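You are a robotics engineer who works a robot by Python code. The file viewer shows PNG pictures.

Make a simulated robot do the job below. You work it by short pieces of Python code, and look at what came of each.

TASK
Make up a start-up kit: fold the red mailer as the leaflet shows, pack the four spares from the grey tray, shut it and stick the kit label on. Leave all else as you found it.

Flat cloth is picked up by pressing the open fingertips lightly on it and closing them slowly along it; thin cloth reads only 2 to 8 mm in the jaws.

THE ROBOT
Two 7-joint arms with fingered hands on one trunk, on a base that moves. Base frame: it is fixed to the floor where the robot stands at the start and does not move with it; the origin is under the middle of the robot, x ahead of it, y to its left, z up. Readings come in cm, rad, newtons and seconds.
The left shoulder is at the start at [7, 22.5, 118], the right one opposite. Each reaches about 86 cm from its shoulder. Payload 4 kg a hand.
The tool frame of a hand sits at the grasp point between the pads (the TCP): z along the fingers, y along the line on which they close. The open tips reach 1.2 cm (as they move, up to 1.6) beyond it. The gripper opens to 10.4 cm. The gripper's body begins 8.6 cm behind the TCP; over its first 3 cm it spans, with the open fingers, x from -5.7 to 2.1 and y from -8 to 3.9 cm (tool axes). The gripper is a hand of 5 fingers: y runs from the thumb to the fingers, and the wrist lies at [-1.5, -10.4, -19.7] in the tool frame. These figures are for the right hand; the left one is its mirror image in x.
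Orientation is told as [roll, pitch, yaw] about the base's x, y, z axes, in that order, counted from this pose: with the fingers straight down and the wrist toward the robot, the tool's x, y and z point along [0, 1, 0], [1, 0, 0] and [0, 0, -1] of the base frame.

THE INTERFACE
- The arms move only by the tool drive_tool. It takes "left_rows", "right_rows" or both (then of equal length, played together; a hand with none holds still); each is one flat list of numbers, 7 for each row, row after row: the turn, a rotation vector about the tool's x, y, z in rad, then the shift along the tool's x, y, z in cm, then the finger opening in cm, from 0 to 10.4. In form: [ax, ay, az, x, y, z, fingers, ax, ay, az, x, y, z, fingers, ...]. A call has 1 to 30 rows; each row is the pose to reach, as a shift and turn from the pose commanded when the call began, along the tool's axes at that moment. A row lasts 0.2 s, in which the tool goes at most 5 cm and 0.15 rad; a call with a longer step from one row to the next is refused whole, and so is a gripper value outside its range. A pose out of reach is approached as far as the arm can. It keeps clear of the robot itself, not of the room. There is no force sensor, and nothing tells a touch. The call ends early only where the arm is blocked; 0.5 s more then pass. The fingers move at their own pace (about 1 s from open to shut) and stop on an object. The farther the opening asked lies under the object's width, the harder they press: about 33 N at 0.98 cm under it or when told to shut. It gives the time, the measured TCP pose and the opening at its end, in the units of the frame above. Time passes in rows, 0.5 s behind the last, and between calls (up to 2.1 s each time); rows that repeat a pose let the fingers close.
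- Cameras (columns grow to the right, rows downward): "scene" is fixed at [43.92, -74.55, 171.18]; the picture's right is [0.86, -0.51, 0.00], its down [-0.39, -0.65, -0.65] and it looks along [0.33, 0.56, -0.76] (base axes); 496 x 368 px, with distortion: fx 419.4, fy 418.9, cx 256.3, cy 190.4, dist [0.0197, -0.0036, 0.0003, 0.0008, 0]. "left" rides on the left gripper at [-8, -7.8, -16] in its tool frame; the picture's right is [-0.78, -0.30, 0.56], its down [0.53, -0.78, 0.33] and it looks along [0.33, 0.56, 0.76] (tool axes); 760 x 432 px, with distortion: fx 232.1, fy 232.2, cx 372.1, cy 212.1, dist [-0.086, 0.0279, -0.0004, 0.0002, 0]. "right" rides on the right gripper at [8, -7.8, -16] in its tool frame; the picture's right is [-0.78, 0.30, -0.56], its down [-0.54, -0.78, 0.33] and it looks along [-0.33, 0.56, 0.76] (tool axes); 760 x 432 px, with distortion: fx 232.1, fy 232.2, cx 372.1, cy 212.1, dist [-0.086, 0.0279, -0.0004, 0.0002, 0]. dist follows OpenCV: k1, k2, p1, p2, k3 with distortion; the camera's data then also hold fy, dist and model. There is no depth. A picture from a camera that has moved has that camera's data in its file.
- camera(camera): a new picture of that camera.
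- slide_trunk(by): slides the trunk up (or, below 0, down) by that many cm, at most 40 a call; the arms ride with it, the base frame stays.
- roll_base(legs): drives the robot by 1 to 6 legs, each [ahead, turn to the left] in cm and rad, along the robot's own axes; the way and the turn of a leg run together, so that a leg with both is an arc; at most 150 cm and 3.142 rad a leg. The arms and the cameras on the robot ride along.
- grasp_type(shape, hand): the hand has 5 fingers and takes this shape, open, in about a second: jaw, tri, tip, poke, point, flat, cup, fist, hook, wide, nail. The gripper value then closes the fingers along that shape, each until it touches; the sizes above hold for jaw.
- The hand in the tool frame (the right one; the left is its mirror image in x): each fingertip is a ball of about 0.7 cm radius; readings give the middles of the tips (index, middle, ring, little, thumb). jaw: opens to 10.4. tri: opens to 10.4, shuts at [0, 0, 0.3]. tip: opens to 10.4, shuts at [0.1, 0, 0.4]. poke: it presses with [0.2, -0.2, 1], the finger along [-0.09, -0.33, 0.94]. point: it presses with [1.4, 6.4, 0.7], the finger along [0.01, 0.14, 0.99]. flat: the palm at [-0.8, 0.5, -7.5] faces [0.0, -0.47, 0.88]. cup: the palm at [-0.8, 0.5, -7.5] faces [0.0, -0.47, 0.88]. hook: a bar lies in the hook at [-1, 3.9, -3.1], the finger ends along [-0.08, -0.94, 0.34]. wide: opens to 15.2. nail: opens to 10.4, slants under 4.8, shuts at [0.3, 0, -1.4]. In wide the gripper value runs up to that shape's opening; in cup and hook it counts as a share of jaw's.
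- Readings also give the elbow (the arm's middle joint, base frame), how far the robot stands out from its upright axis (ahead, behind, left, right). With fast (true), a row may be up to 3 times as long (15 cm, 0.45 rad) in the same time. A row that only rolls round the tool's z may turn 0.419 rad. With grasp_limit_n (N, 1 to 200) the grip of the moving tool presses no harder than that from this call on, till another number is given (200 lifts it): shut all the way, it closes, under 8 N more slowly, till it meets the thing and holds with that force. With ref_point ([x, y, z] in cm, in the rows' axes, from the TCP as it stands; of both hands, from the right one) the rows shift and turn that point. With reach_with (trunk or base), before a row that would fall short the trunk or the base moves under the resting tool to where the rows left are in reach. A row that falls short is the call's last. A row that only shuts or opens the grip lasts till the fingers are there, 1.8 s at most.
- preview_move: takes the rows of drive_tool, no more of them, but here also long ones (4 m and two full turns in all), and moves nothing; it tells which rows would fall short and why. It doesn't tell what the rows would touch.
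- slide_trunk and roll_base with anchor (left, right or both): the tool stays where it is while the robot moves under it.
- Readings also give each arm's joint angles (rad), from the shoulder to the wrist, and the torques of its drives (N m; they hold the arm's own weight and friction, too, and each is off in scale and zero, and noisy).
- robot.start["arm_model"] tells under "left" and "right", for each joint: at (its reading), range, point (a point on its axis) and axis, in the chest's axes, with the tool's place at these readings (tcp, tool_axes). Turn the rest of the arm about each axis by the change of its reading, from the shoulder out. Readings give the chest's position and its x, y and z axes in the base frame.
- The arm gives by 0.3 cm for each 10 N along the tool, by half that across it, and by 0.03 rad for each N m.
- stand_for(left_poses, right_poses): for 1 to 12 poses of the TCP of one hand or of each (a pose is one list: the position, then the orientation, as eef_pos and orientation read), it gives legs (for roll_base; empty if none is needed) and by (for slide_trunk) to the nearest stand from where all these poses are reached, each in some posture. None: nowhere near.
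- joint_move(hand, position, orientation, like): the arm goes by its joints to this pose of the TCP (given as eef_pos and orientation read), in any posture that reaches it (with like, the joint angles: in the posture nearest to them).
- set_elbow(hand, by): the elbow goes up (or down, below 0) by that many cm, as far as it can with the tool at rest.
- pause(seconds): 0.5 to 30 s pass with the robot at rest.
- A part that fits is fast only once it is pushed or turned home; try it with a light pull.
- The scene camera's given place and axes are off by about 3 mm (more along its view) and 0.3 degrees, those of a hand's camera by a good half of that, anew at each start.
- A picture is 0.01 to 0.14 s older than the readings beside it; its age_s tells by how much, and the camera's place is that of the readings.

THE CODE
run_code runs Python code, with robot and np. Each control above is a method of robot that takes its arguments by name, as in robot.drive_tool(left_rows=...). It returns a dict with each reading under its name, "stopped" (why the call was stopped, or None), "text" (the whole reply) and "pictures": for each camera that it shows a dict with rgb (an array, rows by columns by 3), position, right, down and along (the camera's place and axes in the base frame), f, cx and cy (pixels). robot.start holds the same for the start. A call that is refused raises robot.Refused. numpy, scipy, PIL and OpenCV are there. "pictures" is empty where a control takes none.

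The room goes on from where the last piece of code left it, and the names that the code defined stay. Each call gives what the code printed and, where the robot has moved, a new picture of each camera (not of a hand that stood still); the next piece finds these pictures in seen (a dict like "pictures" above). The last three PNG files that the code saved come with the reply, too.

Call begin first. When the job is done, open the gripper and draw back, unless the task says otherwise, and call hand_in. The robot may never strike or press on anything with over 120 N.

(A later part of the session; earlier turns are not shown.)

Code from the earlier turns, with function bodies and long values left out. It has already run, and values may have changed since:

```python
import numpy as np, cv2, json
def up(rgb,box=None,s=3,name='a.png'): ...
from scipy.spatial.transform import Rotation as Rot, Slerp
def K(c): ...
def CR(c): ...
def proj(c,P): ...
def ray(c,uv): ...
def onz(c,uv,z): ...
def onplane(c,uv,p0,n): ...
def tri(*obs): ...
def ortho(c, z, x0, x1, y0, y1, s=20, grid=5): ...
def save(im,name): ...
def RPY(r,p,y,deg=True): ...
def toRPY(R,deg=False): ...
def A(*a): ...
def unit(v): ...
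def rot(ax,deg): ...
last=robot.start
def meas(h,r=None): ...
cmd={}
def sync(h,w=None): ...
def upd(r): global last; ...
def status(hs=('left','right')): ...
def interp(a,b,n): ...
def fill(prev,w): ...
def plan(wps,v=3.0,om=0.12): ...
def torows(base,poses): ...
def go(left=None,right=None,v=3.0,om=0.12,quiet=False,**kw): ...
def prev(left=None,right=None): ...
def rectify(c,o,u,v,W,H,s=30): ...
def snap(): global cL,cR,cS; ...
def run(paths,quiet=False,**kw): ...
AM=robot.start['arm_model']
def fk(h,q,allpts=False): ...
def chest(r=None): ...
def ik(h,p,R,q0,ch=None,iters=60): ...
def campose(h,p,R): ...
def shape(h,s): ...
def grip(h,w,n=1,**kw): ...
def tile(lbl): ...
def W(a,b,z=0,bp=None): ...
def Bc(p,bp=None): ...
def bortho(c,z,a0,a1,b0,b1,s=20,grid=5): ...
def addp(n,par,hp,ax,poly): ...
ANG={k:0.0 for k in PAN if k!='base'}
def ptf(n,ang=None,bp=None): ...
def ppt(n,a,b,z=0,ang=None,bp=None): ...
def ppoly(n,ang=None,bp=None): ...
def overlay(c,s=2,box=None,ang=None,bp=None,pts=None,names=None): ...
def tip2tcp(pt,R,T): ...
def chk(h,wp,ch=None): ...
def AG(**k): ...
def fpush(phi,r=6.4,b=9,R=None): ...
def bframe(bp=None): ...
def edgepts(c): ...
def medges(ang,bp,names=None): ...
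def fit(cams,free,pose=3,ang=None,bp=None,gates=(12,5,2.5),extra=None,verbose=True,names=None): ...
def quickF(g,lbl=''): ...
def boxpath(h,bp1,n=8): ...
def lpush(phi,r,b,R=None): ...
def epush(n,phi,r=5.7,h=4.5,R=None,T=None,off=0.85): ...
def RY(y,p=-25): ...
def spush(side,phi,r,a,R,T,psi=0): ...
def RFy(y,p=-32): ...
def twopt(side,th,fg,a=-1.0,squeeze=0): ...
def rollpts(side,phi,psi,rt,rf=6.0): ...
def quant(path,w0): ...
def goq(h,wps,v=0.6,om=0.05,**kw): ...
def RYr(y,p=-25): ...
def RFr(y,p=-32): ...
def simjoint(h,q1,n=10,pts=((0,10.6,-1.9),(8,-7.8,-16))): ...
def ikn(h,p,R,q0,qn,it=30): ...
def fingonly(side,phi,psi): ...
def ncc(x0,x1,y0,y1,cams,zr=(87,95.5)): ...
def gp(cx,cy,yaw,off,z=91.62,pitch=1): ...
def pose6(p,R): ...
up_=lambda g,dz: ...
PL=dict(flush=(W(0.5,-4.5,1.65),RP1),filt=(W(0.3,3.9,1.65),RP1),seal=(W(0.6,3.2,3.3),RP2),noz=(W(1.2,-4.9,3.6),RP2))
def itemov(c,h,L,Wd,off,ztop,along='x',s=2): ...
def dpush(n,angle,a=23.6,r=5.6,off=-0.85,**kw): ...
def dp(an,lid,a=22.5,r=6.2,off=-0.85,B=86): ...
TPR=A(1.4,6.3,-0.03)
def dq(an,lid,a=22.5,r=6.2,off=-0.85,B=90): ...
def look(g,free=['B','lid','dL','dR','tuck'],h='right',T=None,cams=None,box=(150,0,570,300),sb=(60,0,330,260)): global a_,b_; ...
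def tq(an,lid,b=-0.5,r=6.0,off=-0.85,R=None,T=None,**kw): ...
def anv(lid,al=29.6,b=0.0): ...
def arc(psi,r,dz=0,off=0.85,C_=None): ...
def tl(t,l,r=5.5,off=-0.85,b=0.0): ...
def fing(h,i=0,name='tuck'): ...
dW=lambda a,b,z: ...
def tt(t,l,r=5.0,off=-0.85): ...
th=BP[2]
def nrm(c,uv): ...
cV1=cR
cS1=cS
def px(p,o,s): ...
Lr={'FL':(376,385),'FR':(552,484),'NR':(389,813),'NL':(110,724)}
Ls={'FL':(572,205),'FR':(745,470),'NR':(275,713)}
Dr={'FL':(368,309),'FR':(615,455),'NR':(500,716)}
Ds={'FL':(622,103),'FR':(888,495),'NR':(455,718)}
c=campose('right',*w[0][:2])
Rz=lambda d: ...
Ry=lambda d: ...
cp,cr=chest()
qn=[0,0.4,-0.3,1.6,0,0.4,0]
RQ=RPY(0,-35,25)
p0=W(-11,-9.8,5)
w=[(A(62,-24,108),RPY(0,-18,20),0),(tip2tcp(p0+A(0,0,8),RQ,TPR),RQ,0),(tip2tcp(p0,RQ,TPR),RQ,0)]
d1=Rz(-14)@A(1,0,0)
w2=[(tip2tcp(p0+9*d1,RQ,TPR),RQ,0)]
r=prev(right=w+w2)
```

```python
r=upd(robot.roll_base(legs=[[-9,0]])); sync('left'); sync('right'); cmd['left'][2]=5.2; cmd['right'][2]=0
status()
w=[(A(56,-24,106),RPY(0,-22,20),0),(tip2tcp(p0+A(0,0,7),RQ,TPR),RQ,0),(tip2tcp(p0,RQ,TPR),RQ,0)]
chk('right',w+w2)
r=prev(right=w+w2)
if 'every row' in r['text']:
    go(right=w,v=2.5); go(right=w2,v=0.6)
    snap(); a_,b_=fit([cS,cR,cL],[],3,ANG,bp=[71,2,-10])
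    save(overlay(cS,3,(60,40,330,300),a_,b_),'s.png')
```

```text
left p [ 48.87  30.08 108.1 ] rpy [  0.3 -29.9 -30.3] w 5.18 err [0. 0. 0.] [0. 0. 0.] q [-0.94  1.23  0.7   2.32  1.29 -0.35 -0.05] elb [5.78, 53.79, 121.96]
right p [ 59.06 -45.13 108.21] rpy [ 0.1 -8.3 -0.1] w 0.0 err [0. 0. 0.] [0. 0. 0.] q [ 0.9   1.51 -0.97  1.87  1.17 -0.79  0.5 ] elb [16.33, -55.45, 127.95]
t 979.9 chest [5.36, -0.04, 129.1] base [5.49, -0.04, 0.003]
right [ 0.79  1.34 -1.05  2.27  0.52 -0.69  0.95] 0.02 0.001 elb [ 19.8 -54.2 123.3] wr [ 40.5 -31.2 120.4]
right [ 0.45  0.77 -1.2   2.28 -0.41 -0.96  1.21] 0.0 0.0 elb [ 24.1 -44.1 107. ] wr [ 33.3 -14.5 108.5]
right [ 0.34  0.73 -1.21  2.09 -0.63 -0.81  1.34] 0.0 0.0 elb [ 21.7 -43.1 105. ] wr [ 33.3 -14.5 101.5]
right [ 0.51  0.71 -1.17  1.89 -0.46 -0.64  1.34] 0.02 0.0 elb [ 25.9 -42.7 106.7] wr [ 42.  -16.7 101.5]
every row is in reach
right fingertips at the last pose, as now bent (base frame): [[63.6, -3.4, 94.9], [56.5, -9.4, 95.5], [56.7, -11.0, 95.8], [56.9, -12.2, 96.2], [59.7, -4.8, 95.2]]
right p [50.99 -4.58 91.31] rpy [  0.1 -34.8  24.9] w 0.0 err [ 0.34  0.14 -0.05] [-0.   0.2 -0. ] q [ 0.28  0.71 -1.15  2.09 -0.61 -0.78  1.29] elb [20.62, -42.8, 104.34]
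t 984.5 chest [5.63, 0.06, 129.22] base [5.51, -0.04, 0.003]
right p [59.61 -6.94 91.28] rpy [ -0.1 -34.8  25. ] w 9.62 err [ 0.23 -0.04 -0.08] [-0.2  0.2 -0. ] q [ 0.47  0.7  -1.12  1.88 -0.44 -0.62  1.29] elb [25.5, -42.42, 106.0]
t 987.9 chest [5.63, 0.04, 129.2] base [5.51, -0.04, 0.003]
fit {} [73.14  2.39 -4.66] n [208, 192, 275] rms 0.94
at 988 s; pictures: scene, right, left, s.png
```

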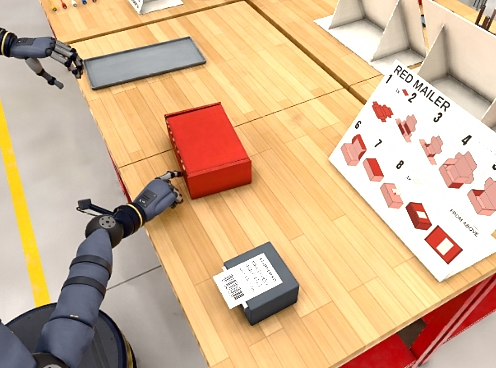

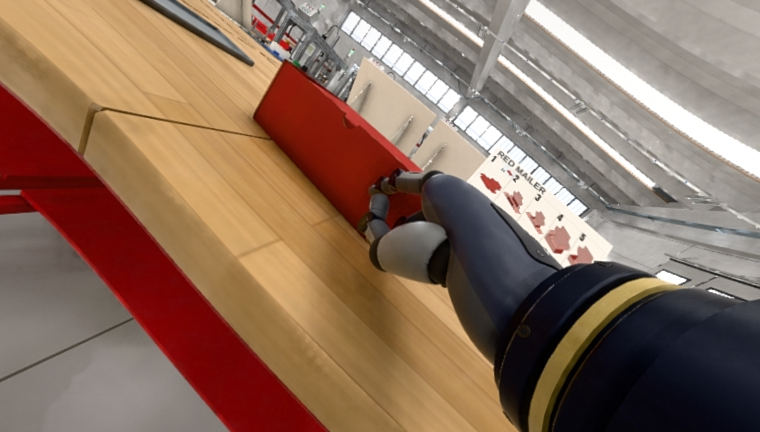

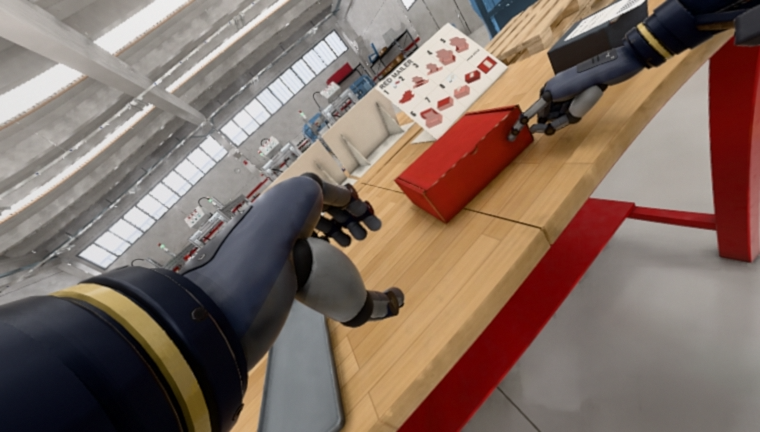

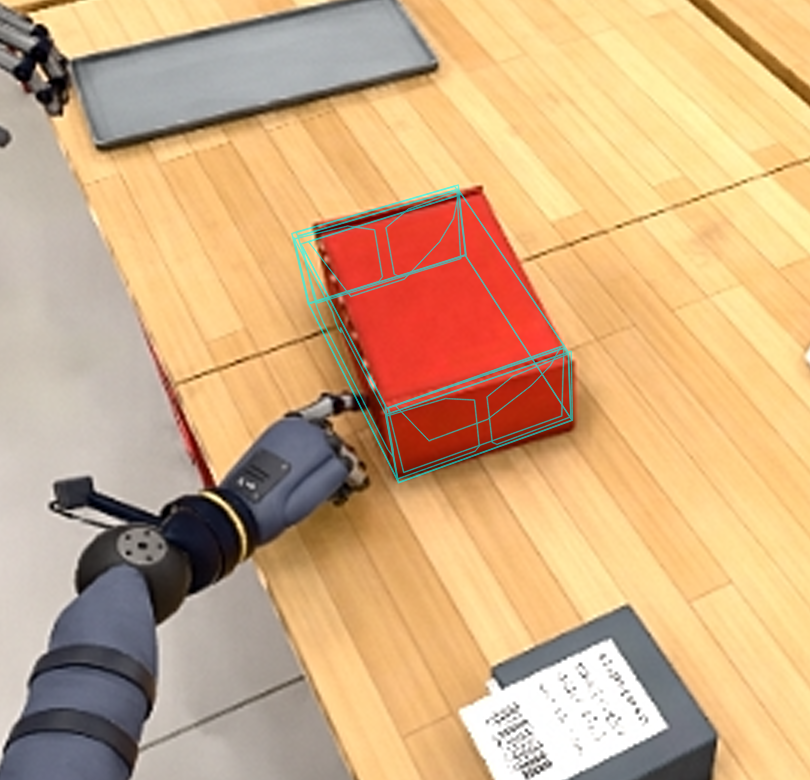

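```python
p=cmd['right'][0]
go(right=[(p+A(-4,-1,1),RQ,0),(p+A(-6,-5,9),RQ,0)],v=1.5,quiet=True)
snap()
a_,b_=fit([cS,cR,cL],[],3,ANG,bp=[73.7,1.6,-9]); a_,b_=fit([cS,cR,cL],[],3,ANG,bp=b_)
save(overlay(cS,3,(60,40,330,300),a_,b_),'s.png')
BP=b_; th=BP[2]
cp,cr=chest()
for dx,dz in [(0,0),(0,-6),(4,-4)]:
  ch=(cp+A(dx,0,dz),cr)
  for de in [0,15,25]:
    print('---',dx,dz,de)
    Rg=RPY(0,-80,de)
    for nm,p,R in [('pick',A(58.3,-38.65,97.5),Rz(-1.5)@Rg),('place',W(-4,-2,12.5),Rz(th)@Ry(24)@Rg)]:
        q=np.array(qn,float)
        for k in range(25):
            q=q+(np.array(qn)-q)*0.3; q,e1,e2,pts=ik('right',p,R,q,ch)
        print(nm,q.round(2),round(e1,2),round(e2,3),'elb',pts[3].round(0),'wr',pts[5].round(0))
```

```text
fit {} [73.9   2.15 -8.99] n [246, 375, 323] rms 0.74
fit {} [73.9   2.15 -8.99] n [246, 375, 323] rms 0.74
--- 0 0 0
pick [-0.24  0.39  0.12  1.54  0.28  0.69  0.15] 0.0 0.0 elb [  7. -35.  99.] wr [ 37. -40.  91.]
place [ 0.27 -0.19 -0.6   1.51  1.77  0.81 -1.89] 0.0 0.0 elb [ 23. -15.  99.] wr [ 47.   3. 105.]
--- 0 0 15
pick [-0.19  0.63 -0.03  1.41  0.28  0.87  0.39] 0.0 0.0 elb [ 10. -42. 103.] wr [ 38. -45.  91.]
place [ 0.1  -0.4  -0.22  1.62 -0.99 -0.2   0.7 ] 0.01 0.0 elb [18. -9. 99.] wr [ 48.  -3. 104.]
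--- 0 0 25
pick [-0.11  0.74 -0.15  1.28  0.26  1.02  0.55] 0.01 0.0 elb [ 12. -44. 105.] wr [ 39. -48.  91.]
place [ 0.13 -0.28 -0.22  1.63 -0.05 -0.16 -0.02] 0.0 0.0 elb [ 19. -13.  98.] wr [ 48.  -6. 104.]
--- 0 -6 0
pick [-0.27  0.39  0.2   1.75  0.28  0.51  0.17] 0.0 0.0 elb [  6. -35.  93.] wr [ 37. -40.  91.]
place [ 0.22 -0.39 -0.43  1.63 -1.34 -0.65  0.93] 0.0 0.0 elb [21. -9. 94.] wr [ 47.   3. 105.]
--- 0 -6 15
pick [-0.27  0.67  0.07  1.62  0.32  0.7   0.4 ] 0.01 0.0 elb [  8. -43.  98.] wr [ 38. -45.  91.]
place [ 0.17 -0.35 -0.31  1.74 -0.76 -0.4   0.51] 0.0 0.0 elb [ 20. -10.  93.] wr [ 48.  -3. 104.]
--- 0 -6 25
pick [-0.2   0.82 -0.04  1.5   0.31  0.86  0.56] 0.01 0.0 elb [ 10. -46. 101.] wr [ 39. -48.  91.]
place [ 0.17 -0.31 -0.23  1.76 -0.11 -0.34  0.02] 0.0 0.0 elb [ 20. -12.  93.] wr [ 48.  -6. 104.]
--- 4 -4 0
pick [-0.39  0.38  0.21  1.77  0.29  0.6   0.16] 0.0 0.0 elb [  7. -35.  96.] wr [ 37. -40.  91.]
place [ 0.15 -0.26 -0.58  1.73 -1.34 -0.78  1.02] 0.0 0.0 elb [ 23. -13.  94.] wr [ 47.   3. 105.]
--- 4 -4 15
pick [-0.39  0.65  0.11  1.65  0.32  0.78  0.38] 0.01 0.0 elb [  9. -43. 100.] wr [ 38. -45.  91.]
place [ 0.05 -0.3  -0.39  1.83 -0.89 -0.41  0.66] 0.0 0.0 elb [ 20. -12.  94.] wr [ 48.  -3. 104.]
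--- 4 -4 25
pick [-0.34  0.8   0.01  1.53  0.31  0.93  0.52] 0.01 0.0 elb [ 11. -46. 103.] wr [ 39. -48.  91.]
place [ 0.03 -0.31 -0.27  1.86 -0.11 -0.3  -0.01] 0.0 0.0 elb [ 20. -12.  94.] wr [ 48.  -6. 104.]
at 990 s; pictures: scene, right, s.png
```

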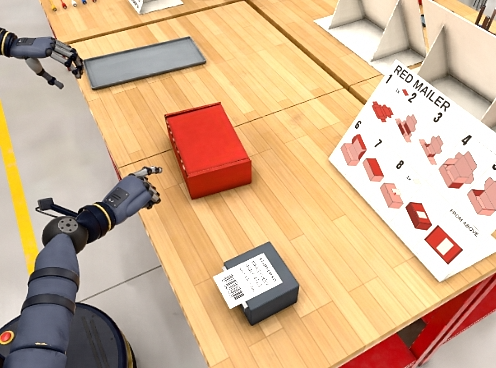

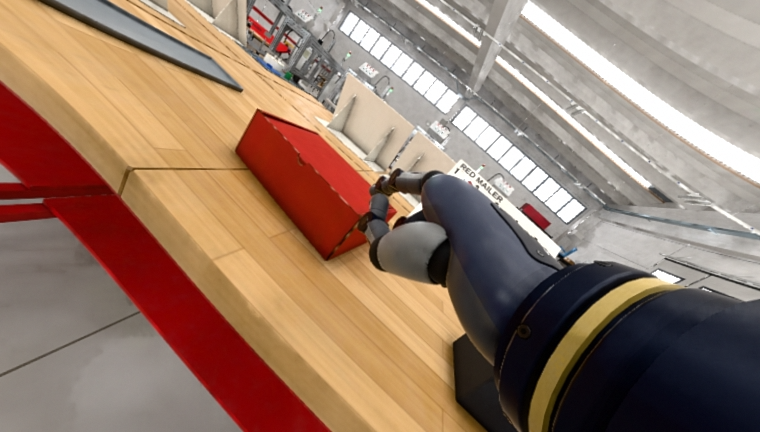

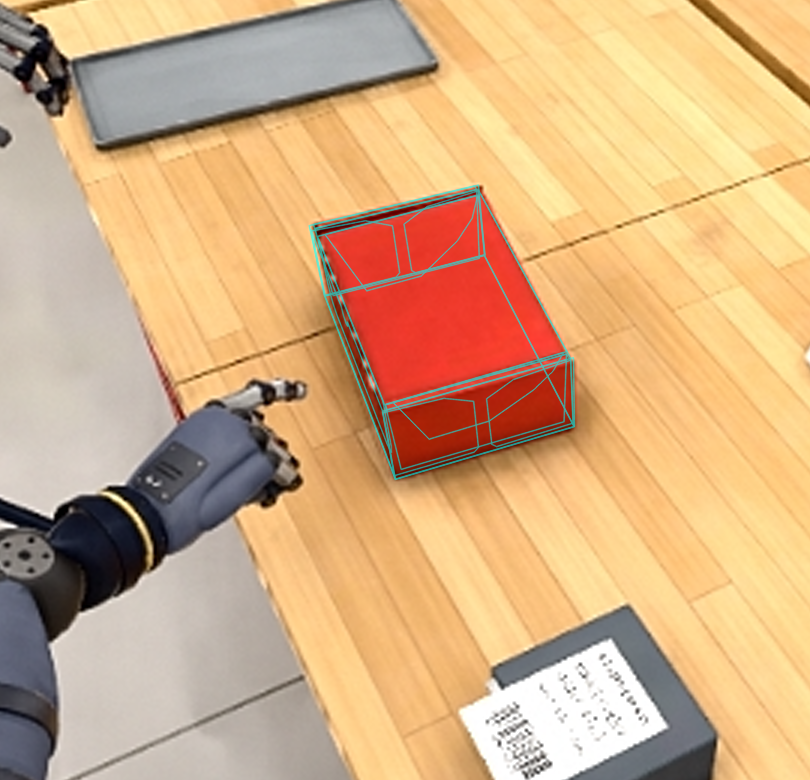

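```python
w=[(A(49,-26,101),RPY(0,-48,5),0)]
chk('right',w)
r=prev(right=w); assert 'every row' in r['text']
go(right=w,v=2.5)
shape('right','jaw'); cmd['right'][2]=10.4
grip('right',3.6,3)
Rg=Rz(-1.5)@RPY(0,-82,0)
pp=A(48,-38.4,101)
q,e1,e2=ikn('right',pp,Rg,qn,[-0.3,0.4,0.1,1.7,0.28,0.7,0.15]); print(q.round(2),e1,e2)
simjoint('right',q,8,pts=((0,0,1),(8,-7.8,-16),(0,-6,-6)))
```

```text
right [-0.1   1.3  -0.83  2.36 -1.04 -1.    1.95] 0.0 0.0 elb [ 13.1 -53.8 118.9] wr [ 27.6 -29.4 106.4]
every row is in reach
right fingertips at the last pose, as now bent (base frame): [[53.2, -24.3, 105.6], [44.6, -27.4, 104.2], [44.2, -28.9, 104.4], [43.8, -30.2, 104.6], [49.1, -24.2, 105.0]]
right p [ 49.02 -26.15 100.91] rpy [  0.2 -48.1   4.8] w 0.0 err [ 0.02 -0.15 -0.09] [ 0.2 -0.1 -0.1] q [-0.05  1.31 -0.88  2.35 -1.04 -1.01  1.96] elb [13.62, -54.05, 119.0]
t 991.9 chest [5.59, -0.01, 129.15] base [5.51, -0.04, 0.003]
[-0.58  0.36  0.25  1.84  0.32  0.75  0.15] 0.00024526644137636797 7.877016913582542e-06
0 [[50.0, -26.0, 100.0], [31.0, -20.0, 106.0], [41.0, -27.0, 100.0]] elb [ 13. -54. 119.]
1 [[51.0, -24.0, 96.0], [32.0, -19.0, 104.0], [42.0, -25.0, 97.0]] elb [ 13. -53. 115.]
2 [[51.0, -21.0, 94.0], [33.0, -18.0, 102.0], [42.0, -24.0, 96.0]] elb [ 11. -51. 112.]
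3 [[51.0, -20.0, 93.0], [33.0, -19.0, 102.0], [43.0, -23.0, 95.0]] elb [ 10. -49. 109.]
4 [[52.0, -19.0, 93.0], [33.0, -20.0, 101.0], [44.0, -23.0, 94.0]] elb [  8. -46. 107.]
5 [[53.0, -20.0, 95.0], [33.0, -22.0, 100.0], [45.0, -24.0, 95.0]] elb [  5. -44. 105.]
6 [[53.0, -24.0, 97.0], [33.0, -24.0, 99.0], [45.0, -27.0, 95.0]] elb [  3. -41. 104.]
7 [[52.0, -30.0, 99.0], [32.0, -27.0, 97.0], [44.0, -32.0, 96.0]] elb [  0. -38. 103.]
8 [[49.0, -38.0, 101.0], [31.0, -30.0, 96.0], [41.0, -38.0, 96.0]] elb [ -2. -35. 102.]
at 995 s; pictures: scene, right
```

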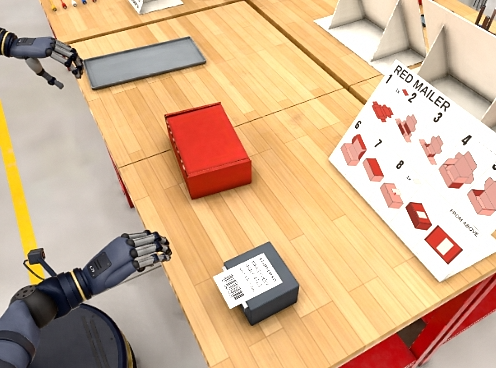

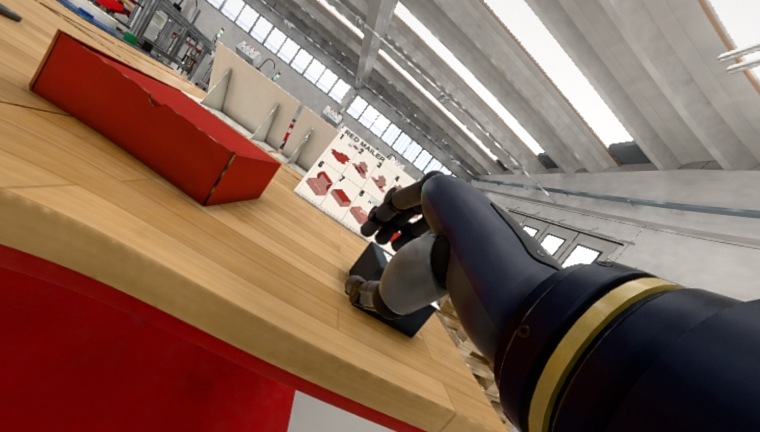

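```python
def resync():
    for h in ('left','right'):
        w_=cmd[h][2]; sync(h); cmd[h][2]=w_
upd(robot.slide_trunk(by=10)); resync()
r=robot.joint_move(hand='right',position=(pp+A(0,0,10)).tolist(),orientation=toRPY(Rg).tolist(),like=q.tolist()); upd(r); resync(); status()
upd(robot.slide_trunk(by=-10)); resync(); status()
TG=A(0,0,0.35)
PL=A(57.25,-38.63,97.5); lx=Rz(-1.5)@A(1,0,0)
w=[(tip2tcp(PL-2.5*lx,Rg,TG),Rg,3.6)]
r=prev(right=w); assert 'every row' in r['text']
go(right=w,v=1.2)
snap()
LC=np.array([[68.73,-35.15,97.5],[68.51,-42.74,97.5],[57.15,-42.43,97.5],[57.35,-34.83,97.5]])
def mark(c,pts,box,s,name):
    im=cv2.resize(c['rgb'],None,fx=s,fy=s,interpolation=cv2.INTER_CUBIC)
    for q_ in (proj(c,pts)+0.5)*s-0.5: cv2.drawMarker(im,tuple(q_.astype(int)),(0,255,0),0,12)
    save(im[int(box[1]*s):int(box[3]*s),int(box[0]*s):int(box[2]*s)],name)
mark(cR,LC,(250,130,520,360),4,'r.png'); print(last['right_fingertips'])
```

```text
Traceback (most recent call last):
  File "code142", line 5, in <module>
    r=robot.joint_move(hand='right',position=(pp+A(0,0,10)).tolist(),orientation=toRPY(Rg).tolist(),like=q.tolist()); upd(r); resync(); status()
Refused: it found no way there; nothing moved
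at 997 s; pictures: scene, right, left
```

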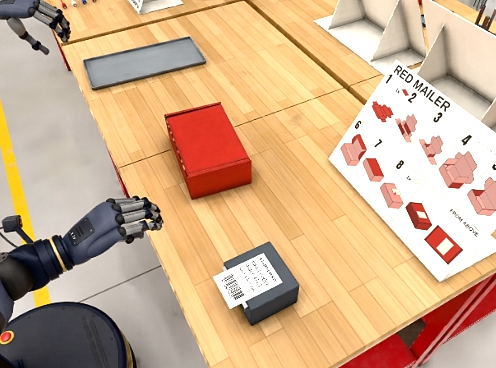

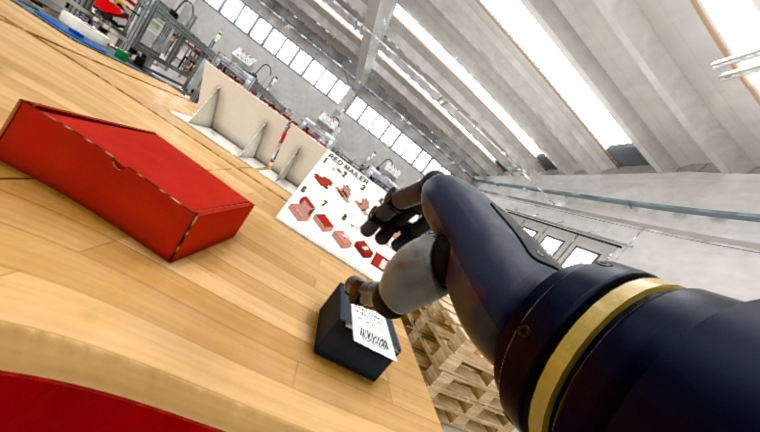

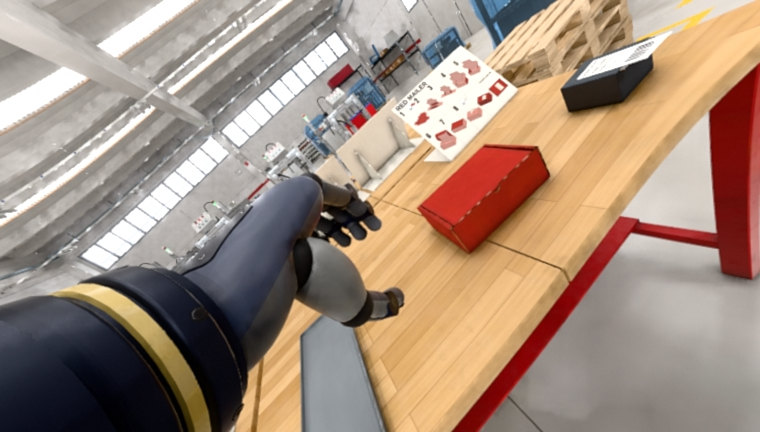

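```python
print(toRPY(Rg),toRPY(Rg,True))
q0=np.array(last['right_joint angles'])
for f in [0.3,0.68,1.0]:
    qq=q0+(q-q0)*f; cp,cr=chest(); p,R=fk('right',qq,True)[:2]; p=cr@p+cp; R=cr@R
    try:
        r=robot.joint_move(hand='right',position=p.tolist(),orientation=toRPY(R).tolist(),like=qq.tolist()); upd(r); resync(); print(qq.round(2)); status(['right'])
    except robot.Refused as e:
        print('refused',f,e); break
```

```text
[-8.67361738e-18 -1.43116999e+00 -2.61799388e-02] [-4.96961669e-16 -8.20000000e+01 -1.50000000e+00]
[-0.18  1.03 -0.57  2.2  -0.63 -0.49  1.42]
right p [ 50.53 -20.44 103.76] rpy [ -0.6 -36.   20. ] w 3.59 err [0. 0. 0.] [0. 0. 0.] q [-0.15  1.04 -0.61  2.2  -0.66 -0.51  1.46] elb [11.52, -50.4, 121.85]
t 998.1 chest [5.63, -0.01, 139.21] base [5.51, -0.04, 0.003]
[-0.4   0.67 -0.13  2.   -0.12  0.18  0.73]
right p [ 52.53 -21.32 106.62] rpy [  7.2 -54.9  21.3] w 3.59 err [0. 0. 0.] [0. 0. 0.] q [-0.4   0.65 -0.12  2.   -0.18  0.18  0.79] elb [4.26, -42.43, 114.55]
t 999.5 chest [5.62, -0.03, 139.19] base [5.51, -0.04, 0.003]
[-0.58  0.36  0.25  1.84  0.32  0.75  0.15]
right p [ 48.12 -38.57 111.01] rpy [ -1.2 -82.   -0.5] w 3.62 err [0. 0. 0.] [0. 0. 0.] q [-0.58  0.36  0.25  1.84  0.31  0.75  0.15] elb [-2.26, -34.34, 112.44]
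t 1000.9 chest [5.66, -0.0, 139.19] base [5.51, -0.04, 0.003]
at 1001 s; pictures: scene, right
```

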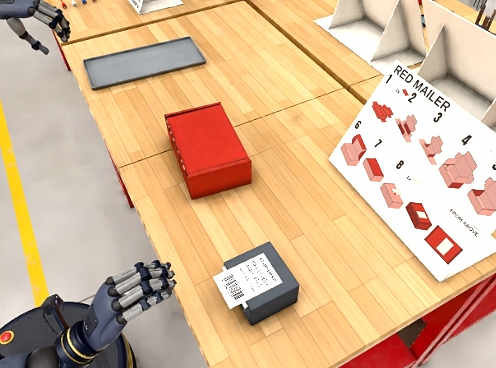

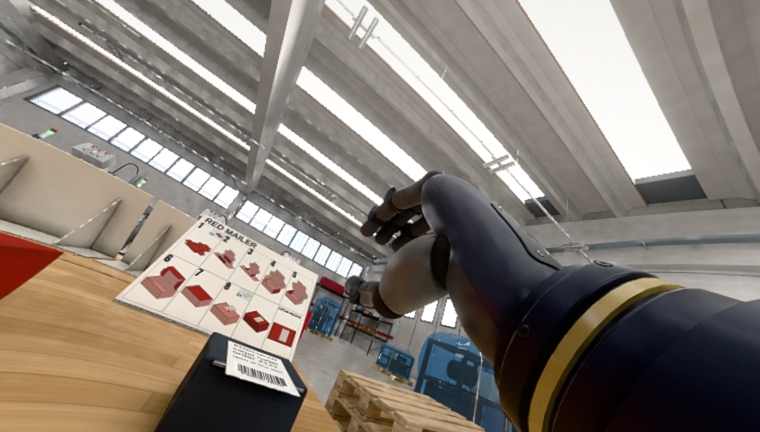

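```python
upd(robot.slide_trunk(by=-10)); resync()
TG=A(0,0,0.35)
PL=A(57.25,-38.63,97.5); lx=Rz(-1.5)@A(1,0,0)
w=[(tip2tcp(PL-2.5*lx,Rg,TG),Rg,3.6)]
r=prev(right=w); assert 'every row' in r['text']
go(right=w,v=1.2)
snap()
LC=np.array([[68.73,-35.15,97.5],[68.51,-42.74,97.5],[57.15,-42.43,97.5],[57.35,-34.83,97.5]])
def mark(c,pts,box,s,name):
    im=cv2.resize(c['rgb'],None,fx=s,fy=s,interpolation=cv2.INTER_CUBIC)
    for q_ in (proj(c,pts)+0.5)*s-0.5: cv2.drawMarker(im,tuple(q_.astype(int)),(0,255,0),0,12)
    save(im[int(box[1]*s):int(box[3]*s),int(box[0]*s):int(box[2]*s)],name)
mark(cR,LC,(230,130,500,360),4,'r.png'); print(last['right_fingertips'])
mark(cS,LC,(150,230,310,350),6,'s.png')
```

```text
every row is in reach
right fingertips at the last pose, as now bent (base frame): [[55.2, -37.9, 99.7], [55.1, -39.6, 99.8], [54.7, -41.2, 99.9], [53.5, -42.7, 100.4], [54.3, -38.5, 94.8]]
right p [ 54.47 -38.46  97.57] rpy [ -0.8 -82.   -0.7] w 3.62 err [0.07 0.1  0.02] [-0.1  0.   0. ] q [-0.34  0.38  0.14  1.59  0.29  0.78  0.13] elb [4.37, -34.64, 99.92]
t 1004.6 chest [5.63, -0.07, 129.33] base [5.51, -0.04, 0.003]
[[0.53, 2.37, 0.39], [-1.13, 2.46, 0.37], [-2.67, 2.45, -0.02], [-4.42, 2.82, -1.16], [-0.05, -2.56, 0.28]]
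at 1005 s; pictures: scene, right, left, r.png, s.png
```

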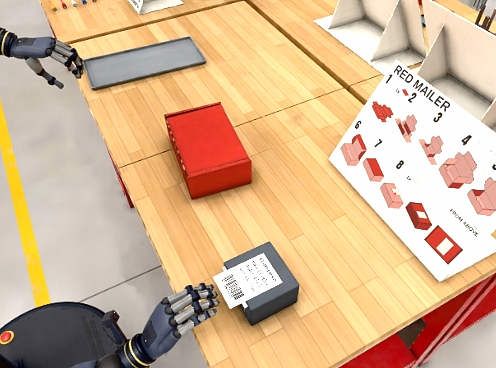

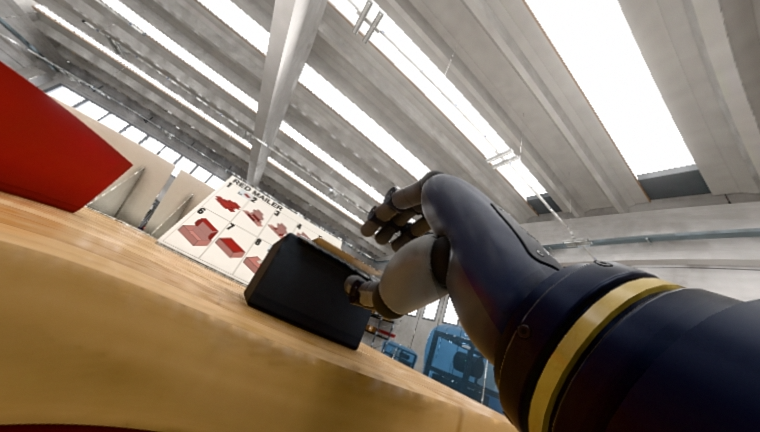

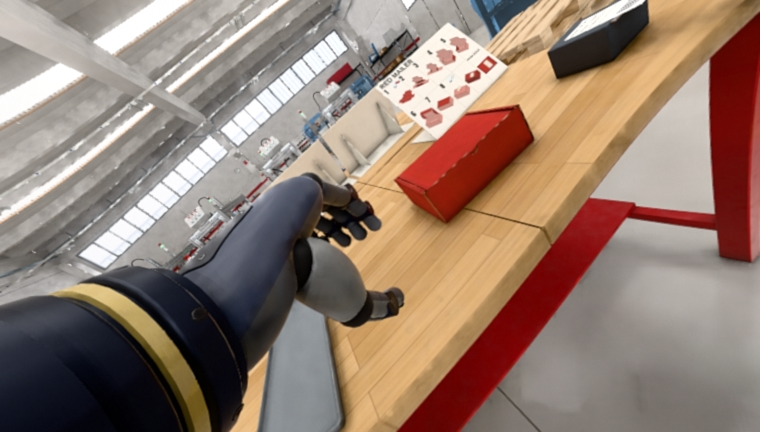

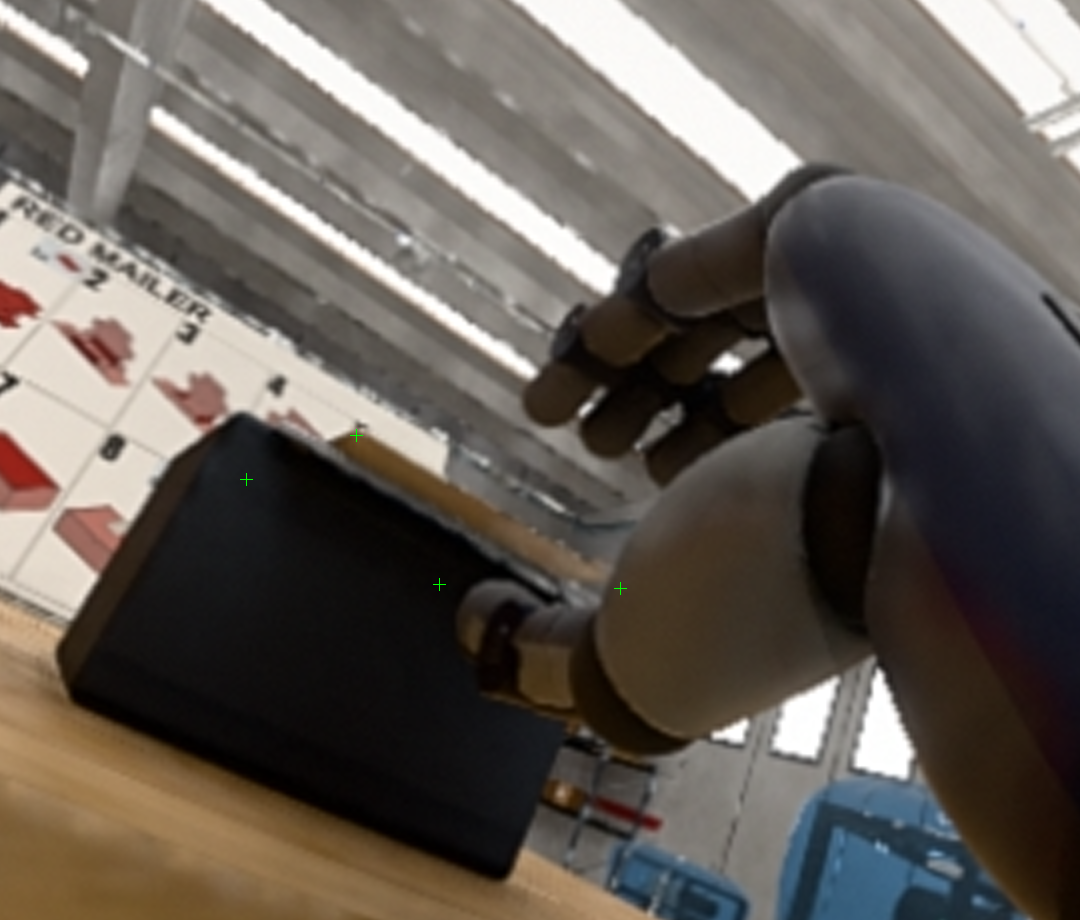

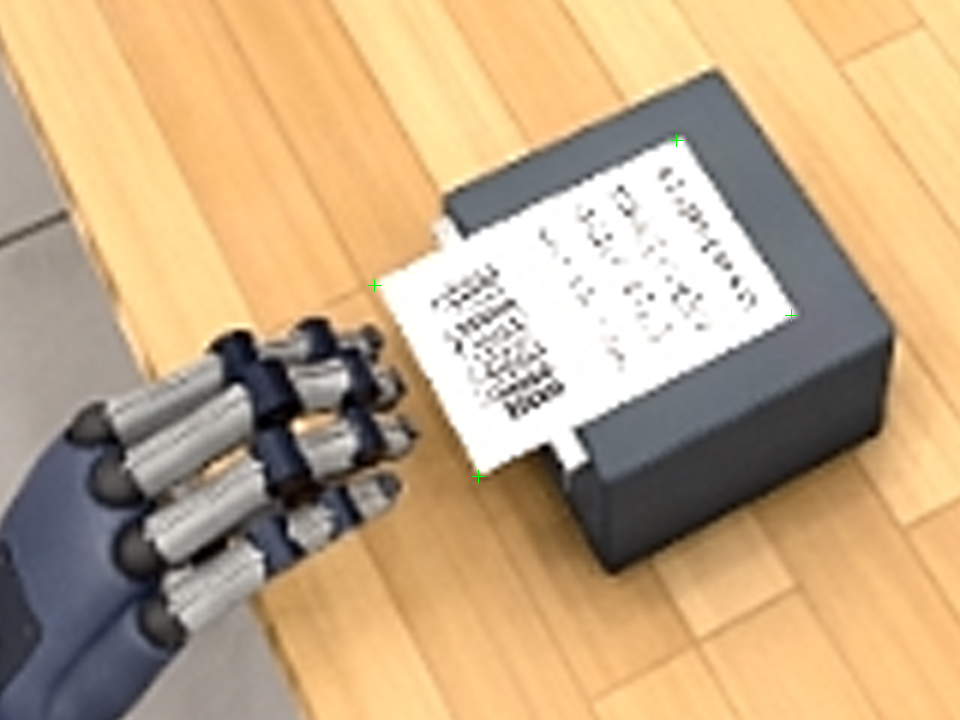

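```python
TG=A(0,-0.05,0.35)
go(right=[(tip2tcp(PL+1.2*lx+A(0,0,-0.03),Rg,TG),Rg,3.6)],v=0.7)
grip('right',2.0,1,grasp_limit_n=15); grip('right',0.9,1); grip('right',0,3)
status(['right']); print(last['right_fingertips'])
pG,RG=meas('right')
snap()
mark(cR,LC,(230,130,500,360),4,'r.png'); mark(cS,LC,(150,230,310,350),6,'s.png')
```

```text
right p [ 58.29 -38.61  97.38] rpy [ -0.9 -81.9  -0.9] w 3.62 err [ 0.18  0.04 -0.19] [-0.1  0.1 -0.2] q [-0.22  0.38  0.11  1.5   0.28  0.76  0.14] elb [7.76, -35.06, 99.31]
t 1006.2 chest [5.66, -0.08, 129.33] base [5.51, -0.04, 0.003]
right p [ 58.33 -38.6   97.43] rpy [ -2.8 -82.    1. ] w 0.0 err [ 0.22  0.05 -0.14] [-0.4  0.  -0.2] q [-0.22  0.38  0.11  1.5   0.28  0.76  0.13] elb [8.11, -35.0, 99.21]
t 1009.7 chest [5.64, -0.05, 129.33] base [5.51, -0.04, 0.003]
[[0.54, 0.57, 0.34], [-1.16, 0.6, 0.36], [-2.77, 0.48, 0.12], [-4.27, 0.32, -1.27], [0.03, -0.53, 0.27]]
at 1010 s; pictures: scene, right, r.png, s.png
```

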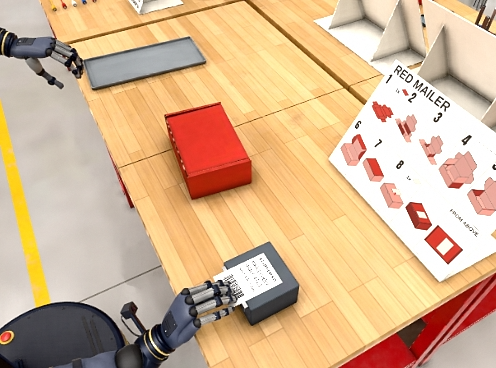

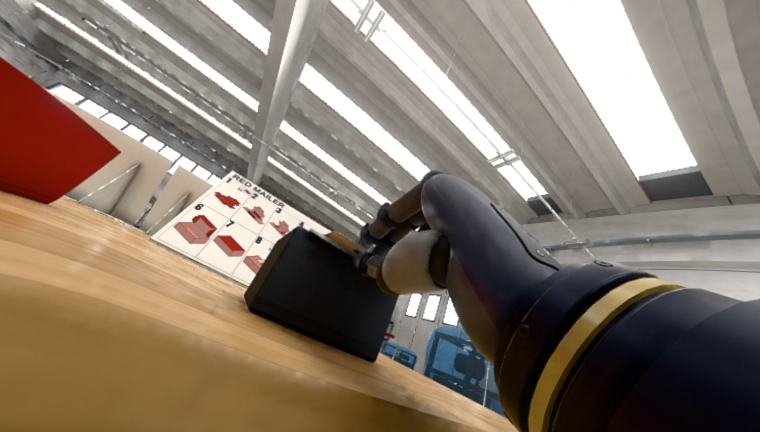

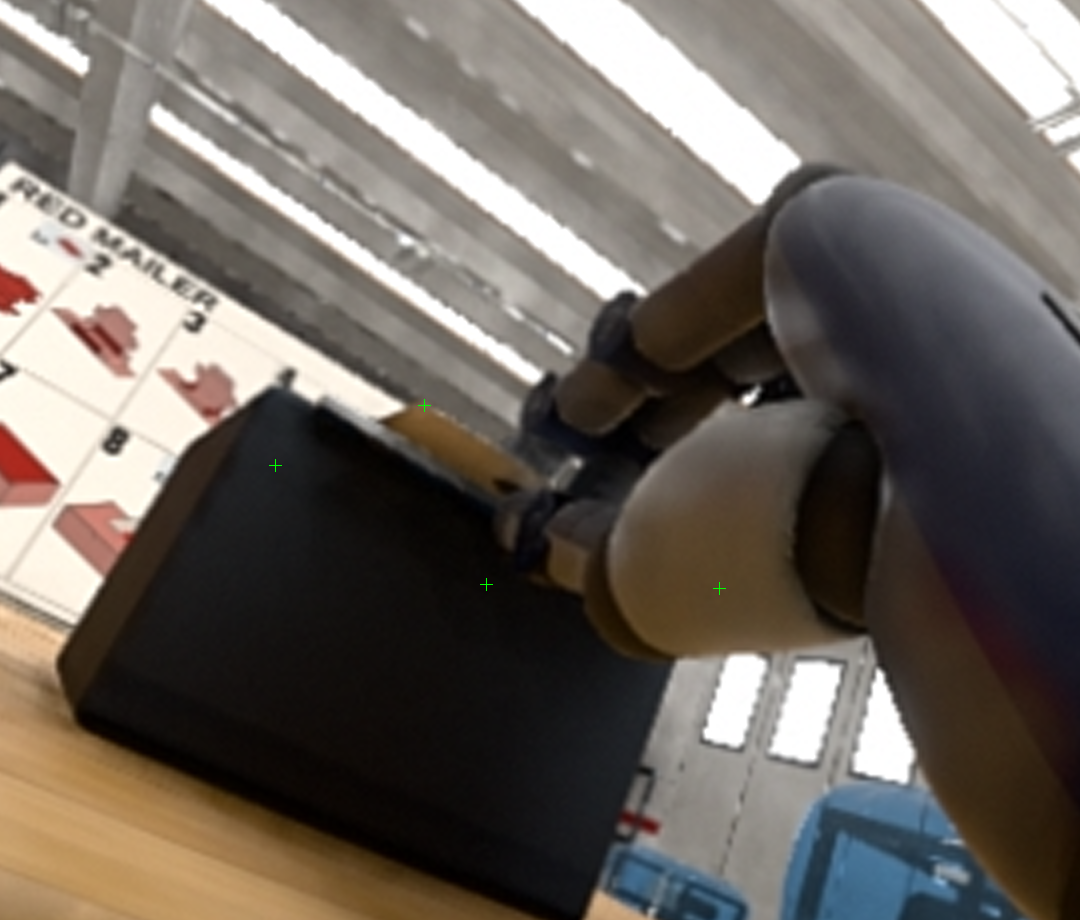

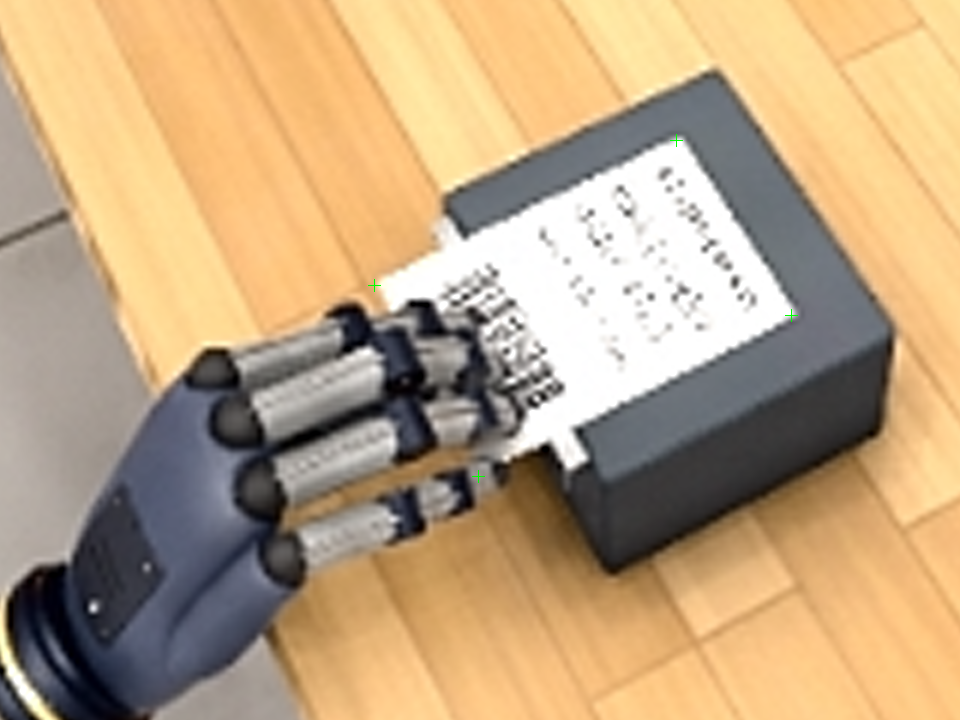

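```python
LT=(LC-pG)@RG   # label corners in the tool frame
print(LT.round(2))
p=cmd['right'][0].copy()
go(right=[(p-1.5*lx+A(0,0,0.7),Rg,0)],v=0.2)
print(last['right_fingertips'],last['right_joint torques'])
snap()
def LW():
    p_,R_=meas('right'); return p_+LT@R_.T
mark(cR,LW(),(230,130,500,360),4,'r.png'); mark(cS,LW(),(150,230,310,350),6,'s.png')
```

```text
[[ 3.76  1.53 10.18]
 [-3.84  1.48 10.19]
 [-3.86 -0.1  -1.06]
 [ 3.74 -0.06 -1.09]]
right p [ 56.67 -38.48  98.1 ] rpy [ -0.9 -82.   -0.7] w 0.0 err [ 0.06  0.13 -0.17] [-0.1  0.  -0.1] q [-0.28  0.38  0.13  1.57  0.29  0.74  0.13] elb [6.32, -34.87, 99.62]
t 1011.8 chest [5.64, -0.07, 129.33] base [5.51, -0.04, 0.003]
[[0.54, 0.57, 0.34], [-1.1, 0.46, 0.29], [-2.83, 0.24, 0.02], [-4.28, 0.14, -1.25], [0.03, -0.53, 0.27]] [3.17, 6.36, 3.83, 5.95, 0.16, 1.1, 0.01]
at 1012 s; pictures: scene, right, r.png, s.png
```

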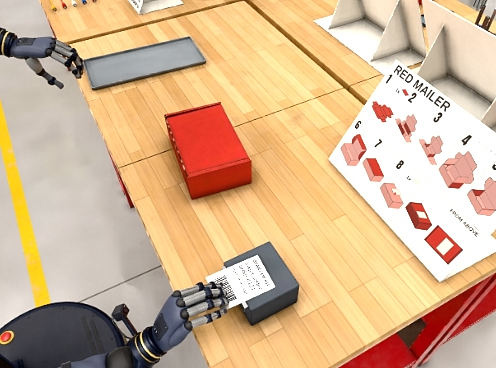

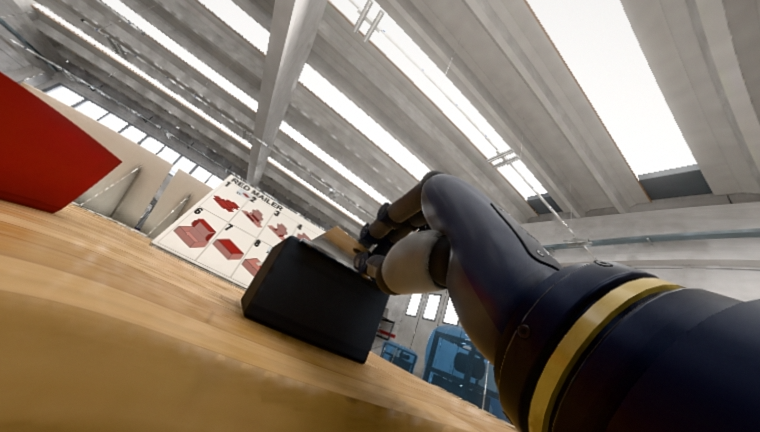

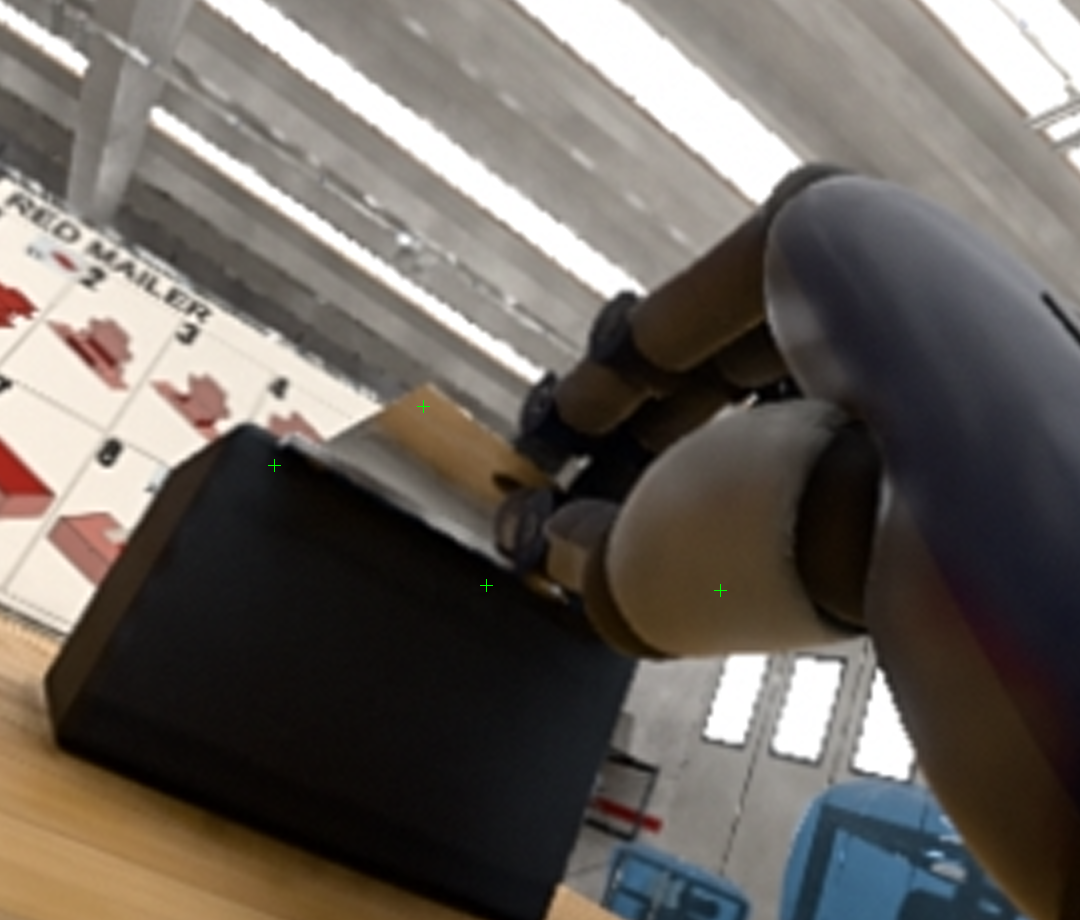

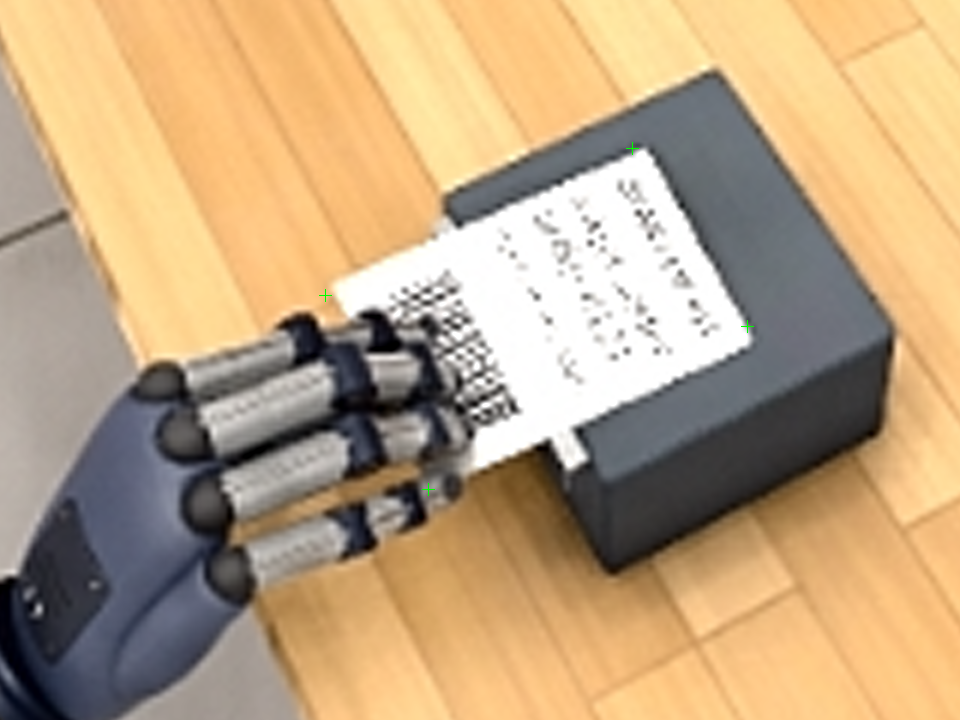

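```python
p=cmd['right'][0].copy()
go(right=[(p-0.5*lx+A(0,0,2.5),Rg,0)],v=0.3,quiet=True)
go(right=[(p-0.5*lx+A(0,0,8),Rg,0)],v=0.7)
print(last['right_fingertips'])
snap()
mark(cR,LW(),(230,130,500,360),4,'r.png'); mark(cS,LW(),(150,200,310,320),6,'s.png')
```

```text
right p [ 56.2  -38.4  106.32] rpy [ -0.9 -81.9  -0.6] w 0.0 err [0.09 0.2  0.05] [-0.1  0.1  0. ] q [-0.34  0.4   0.23  1.85  0.34  0.5   0.13] elb [4.67, -35.56, 100.23]
t 1015.9 chest [5.65, -0.07, 129.33] base [5.51, -0.04, 0.003]
[[0.43, 0.63, 0.47], [-1.08, 0.61, 0.43], [-2.7, 0.16, -0.12], [-4.28, 0.14, -1.25], [0.03, -0.36, 0.29]]
at 1016 s; pictures: scene, right, r.png, s.png
```

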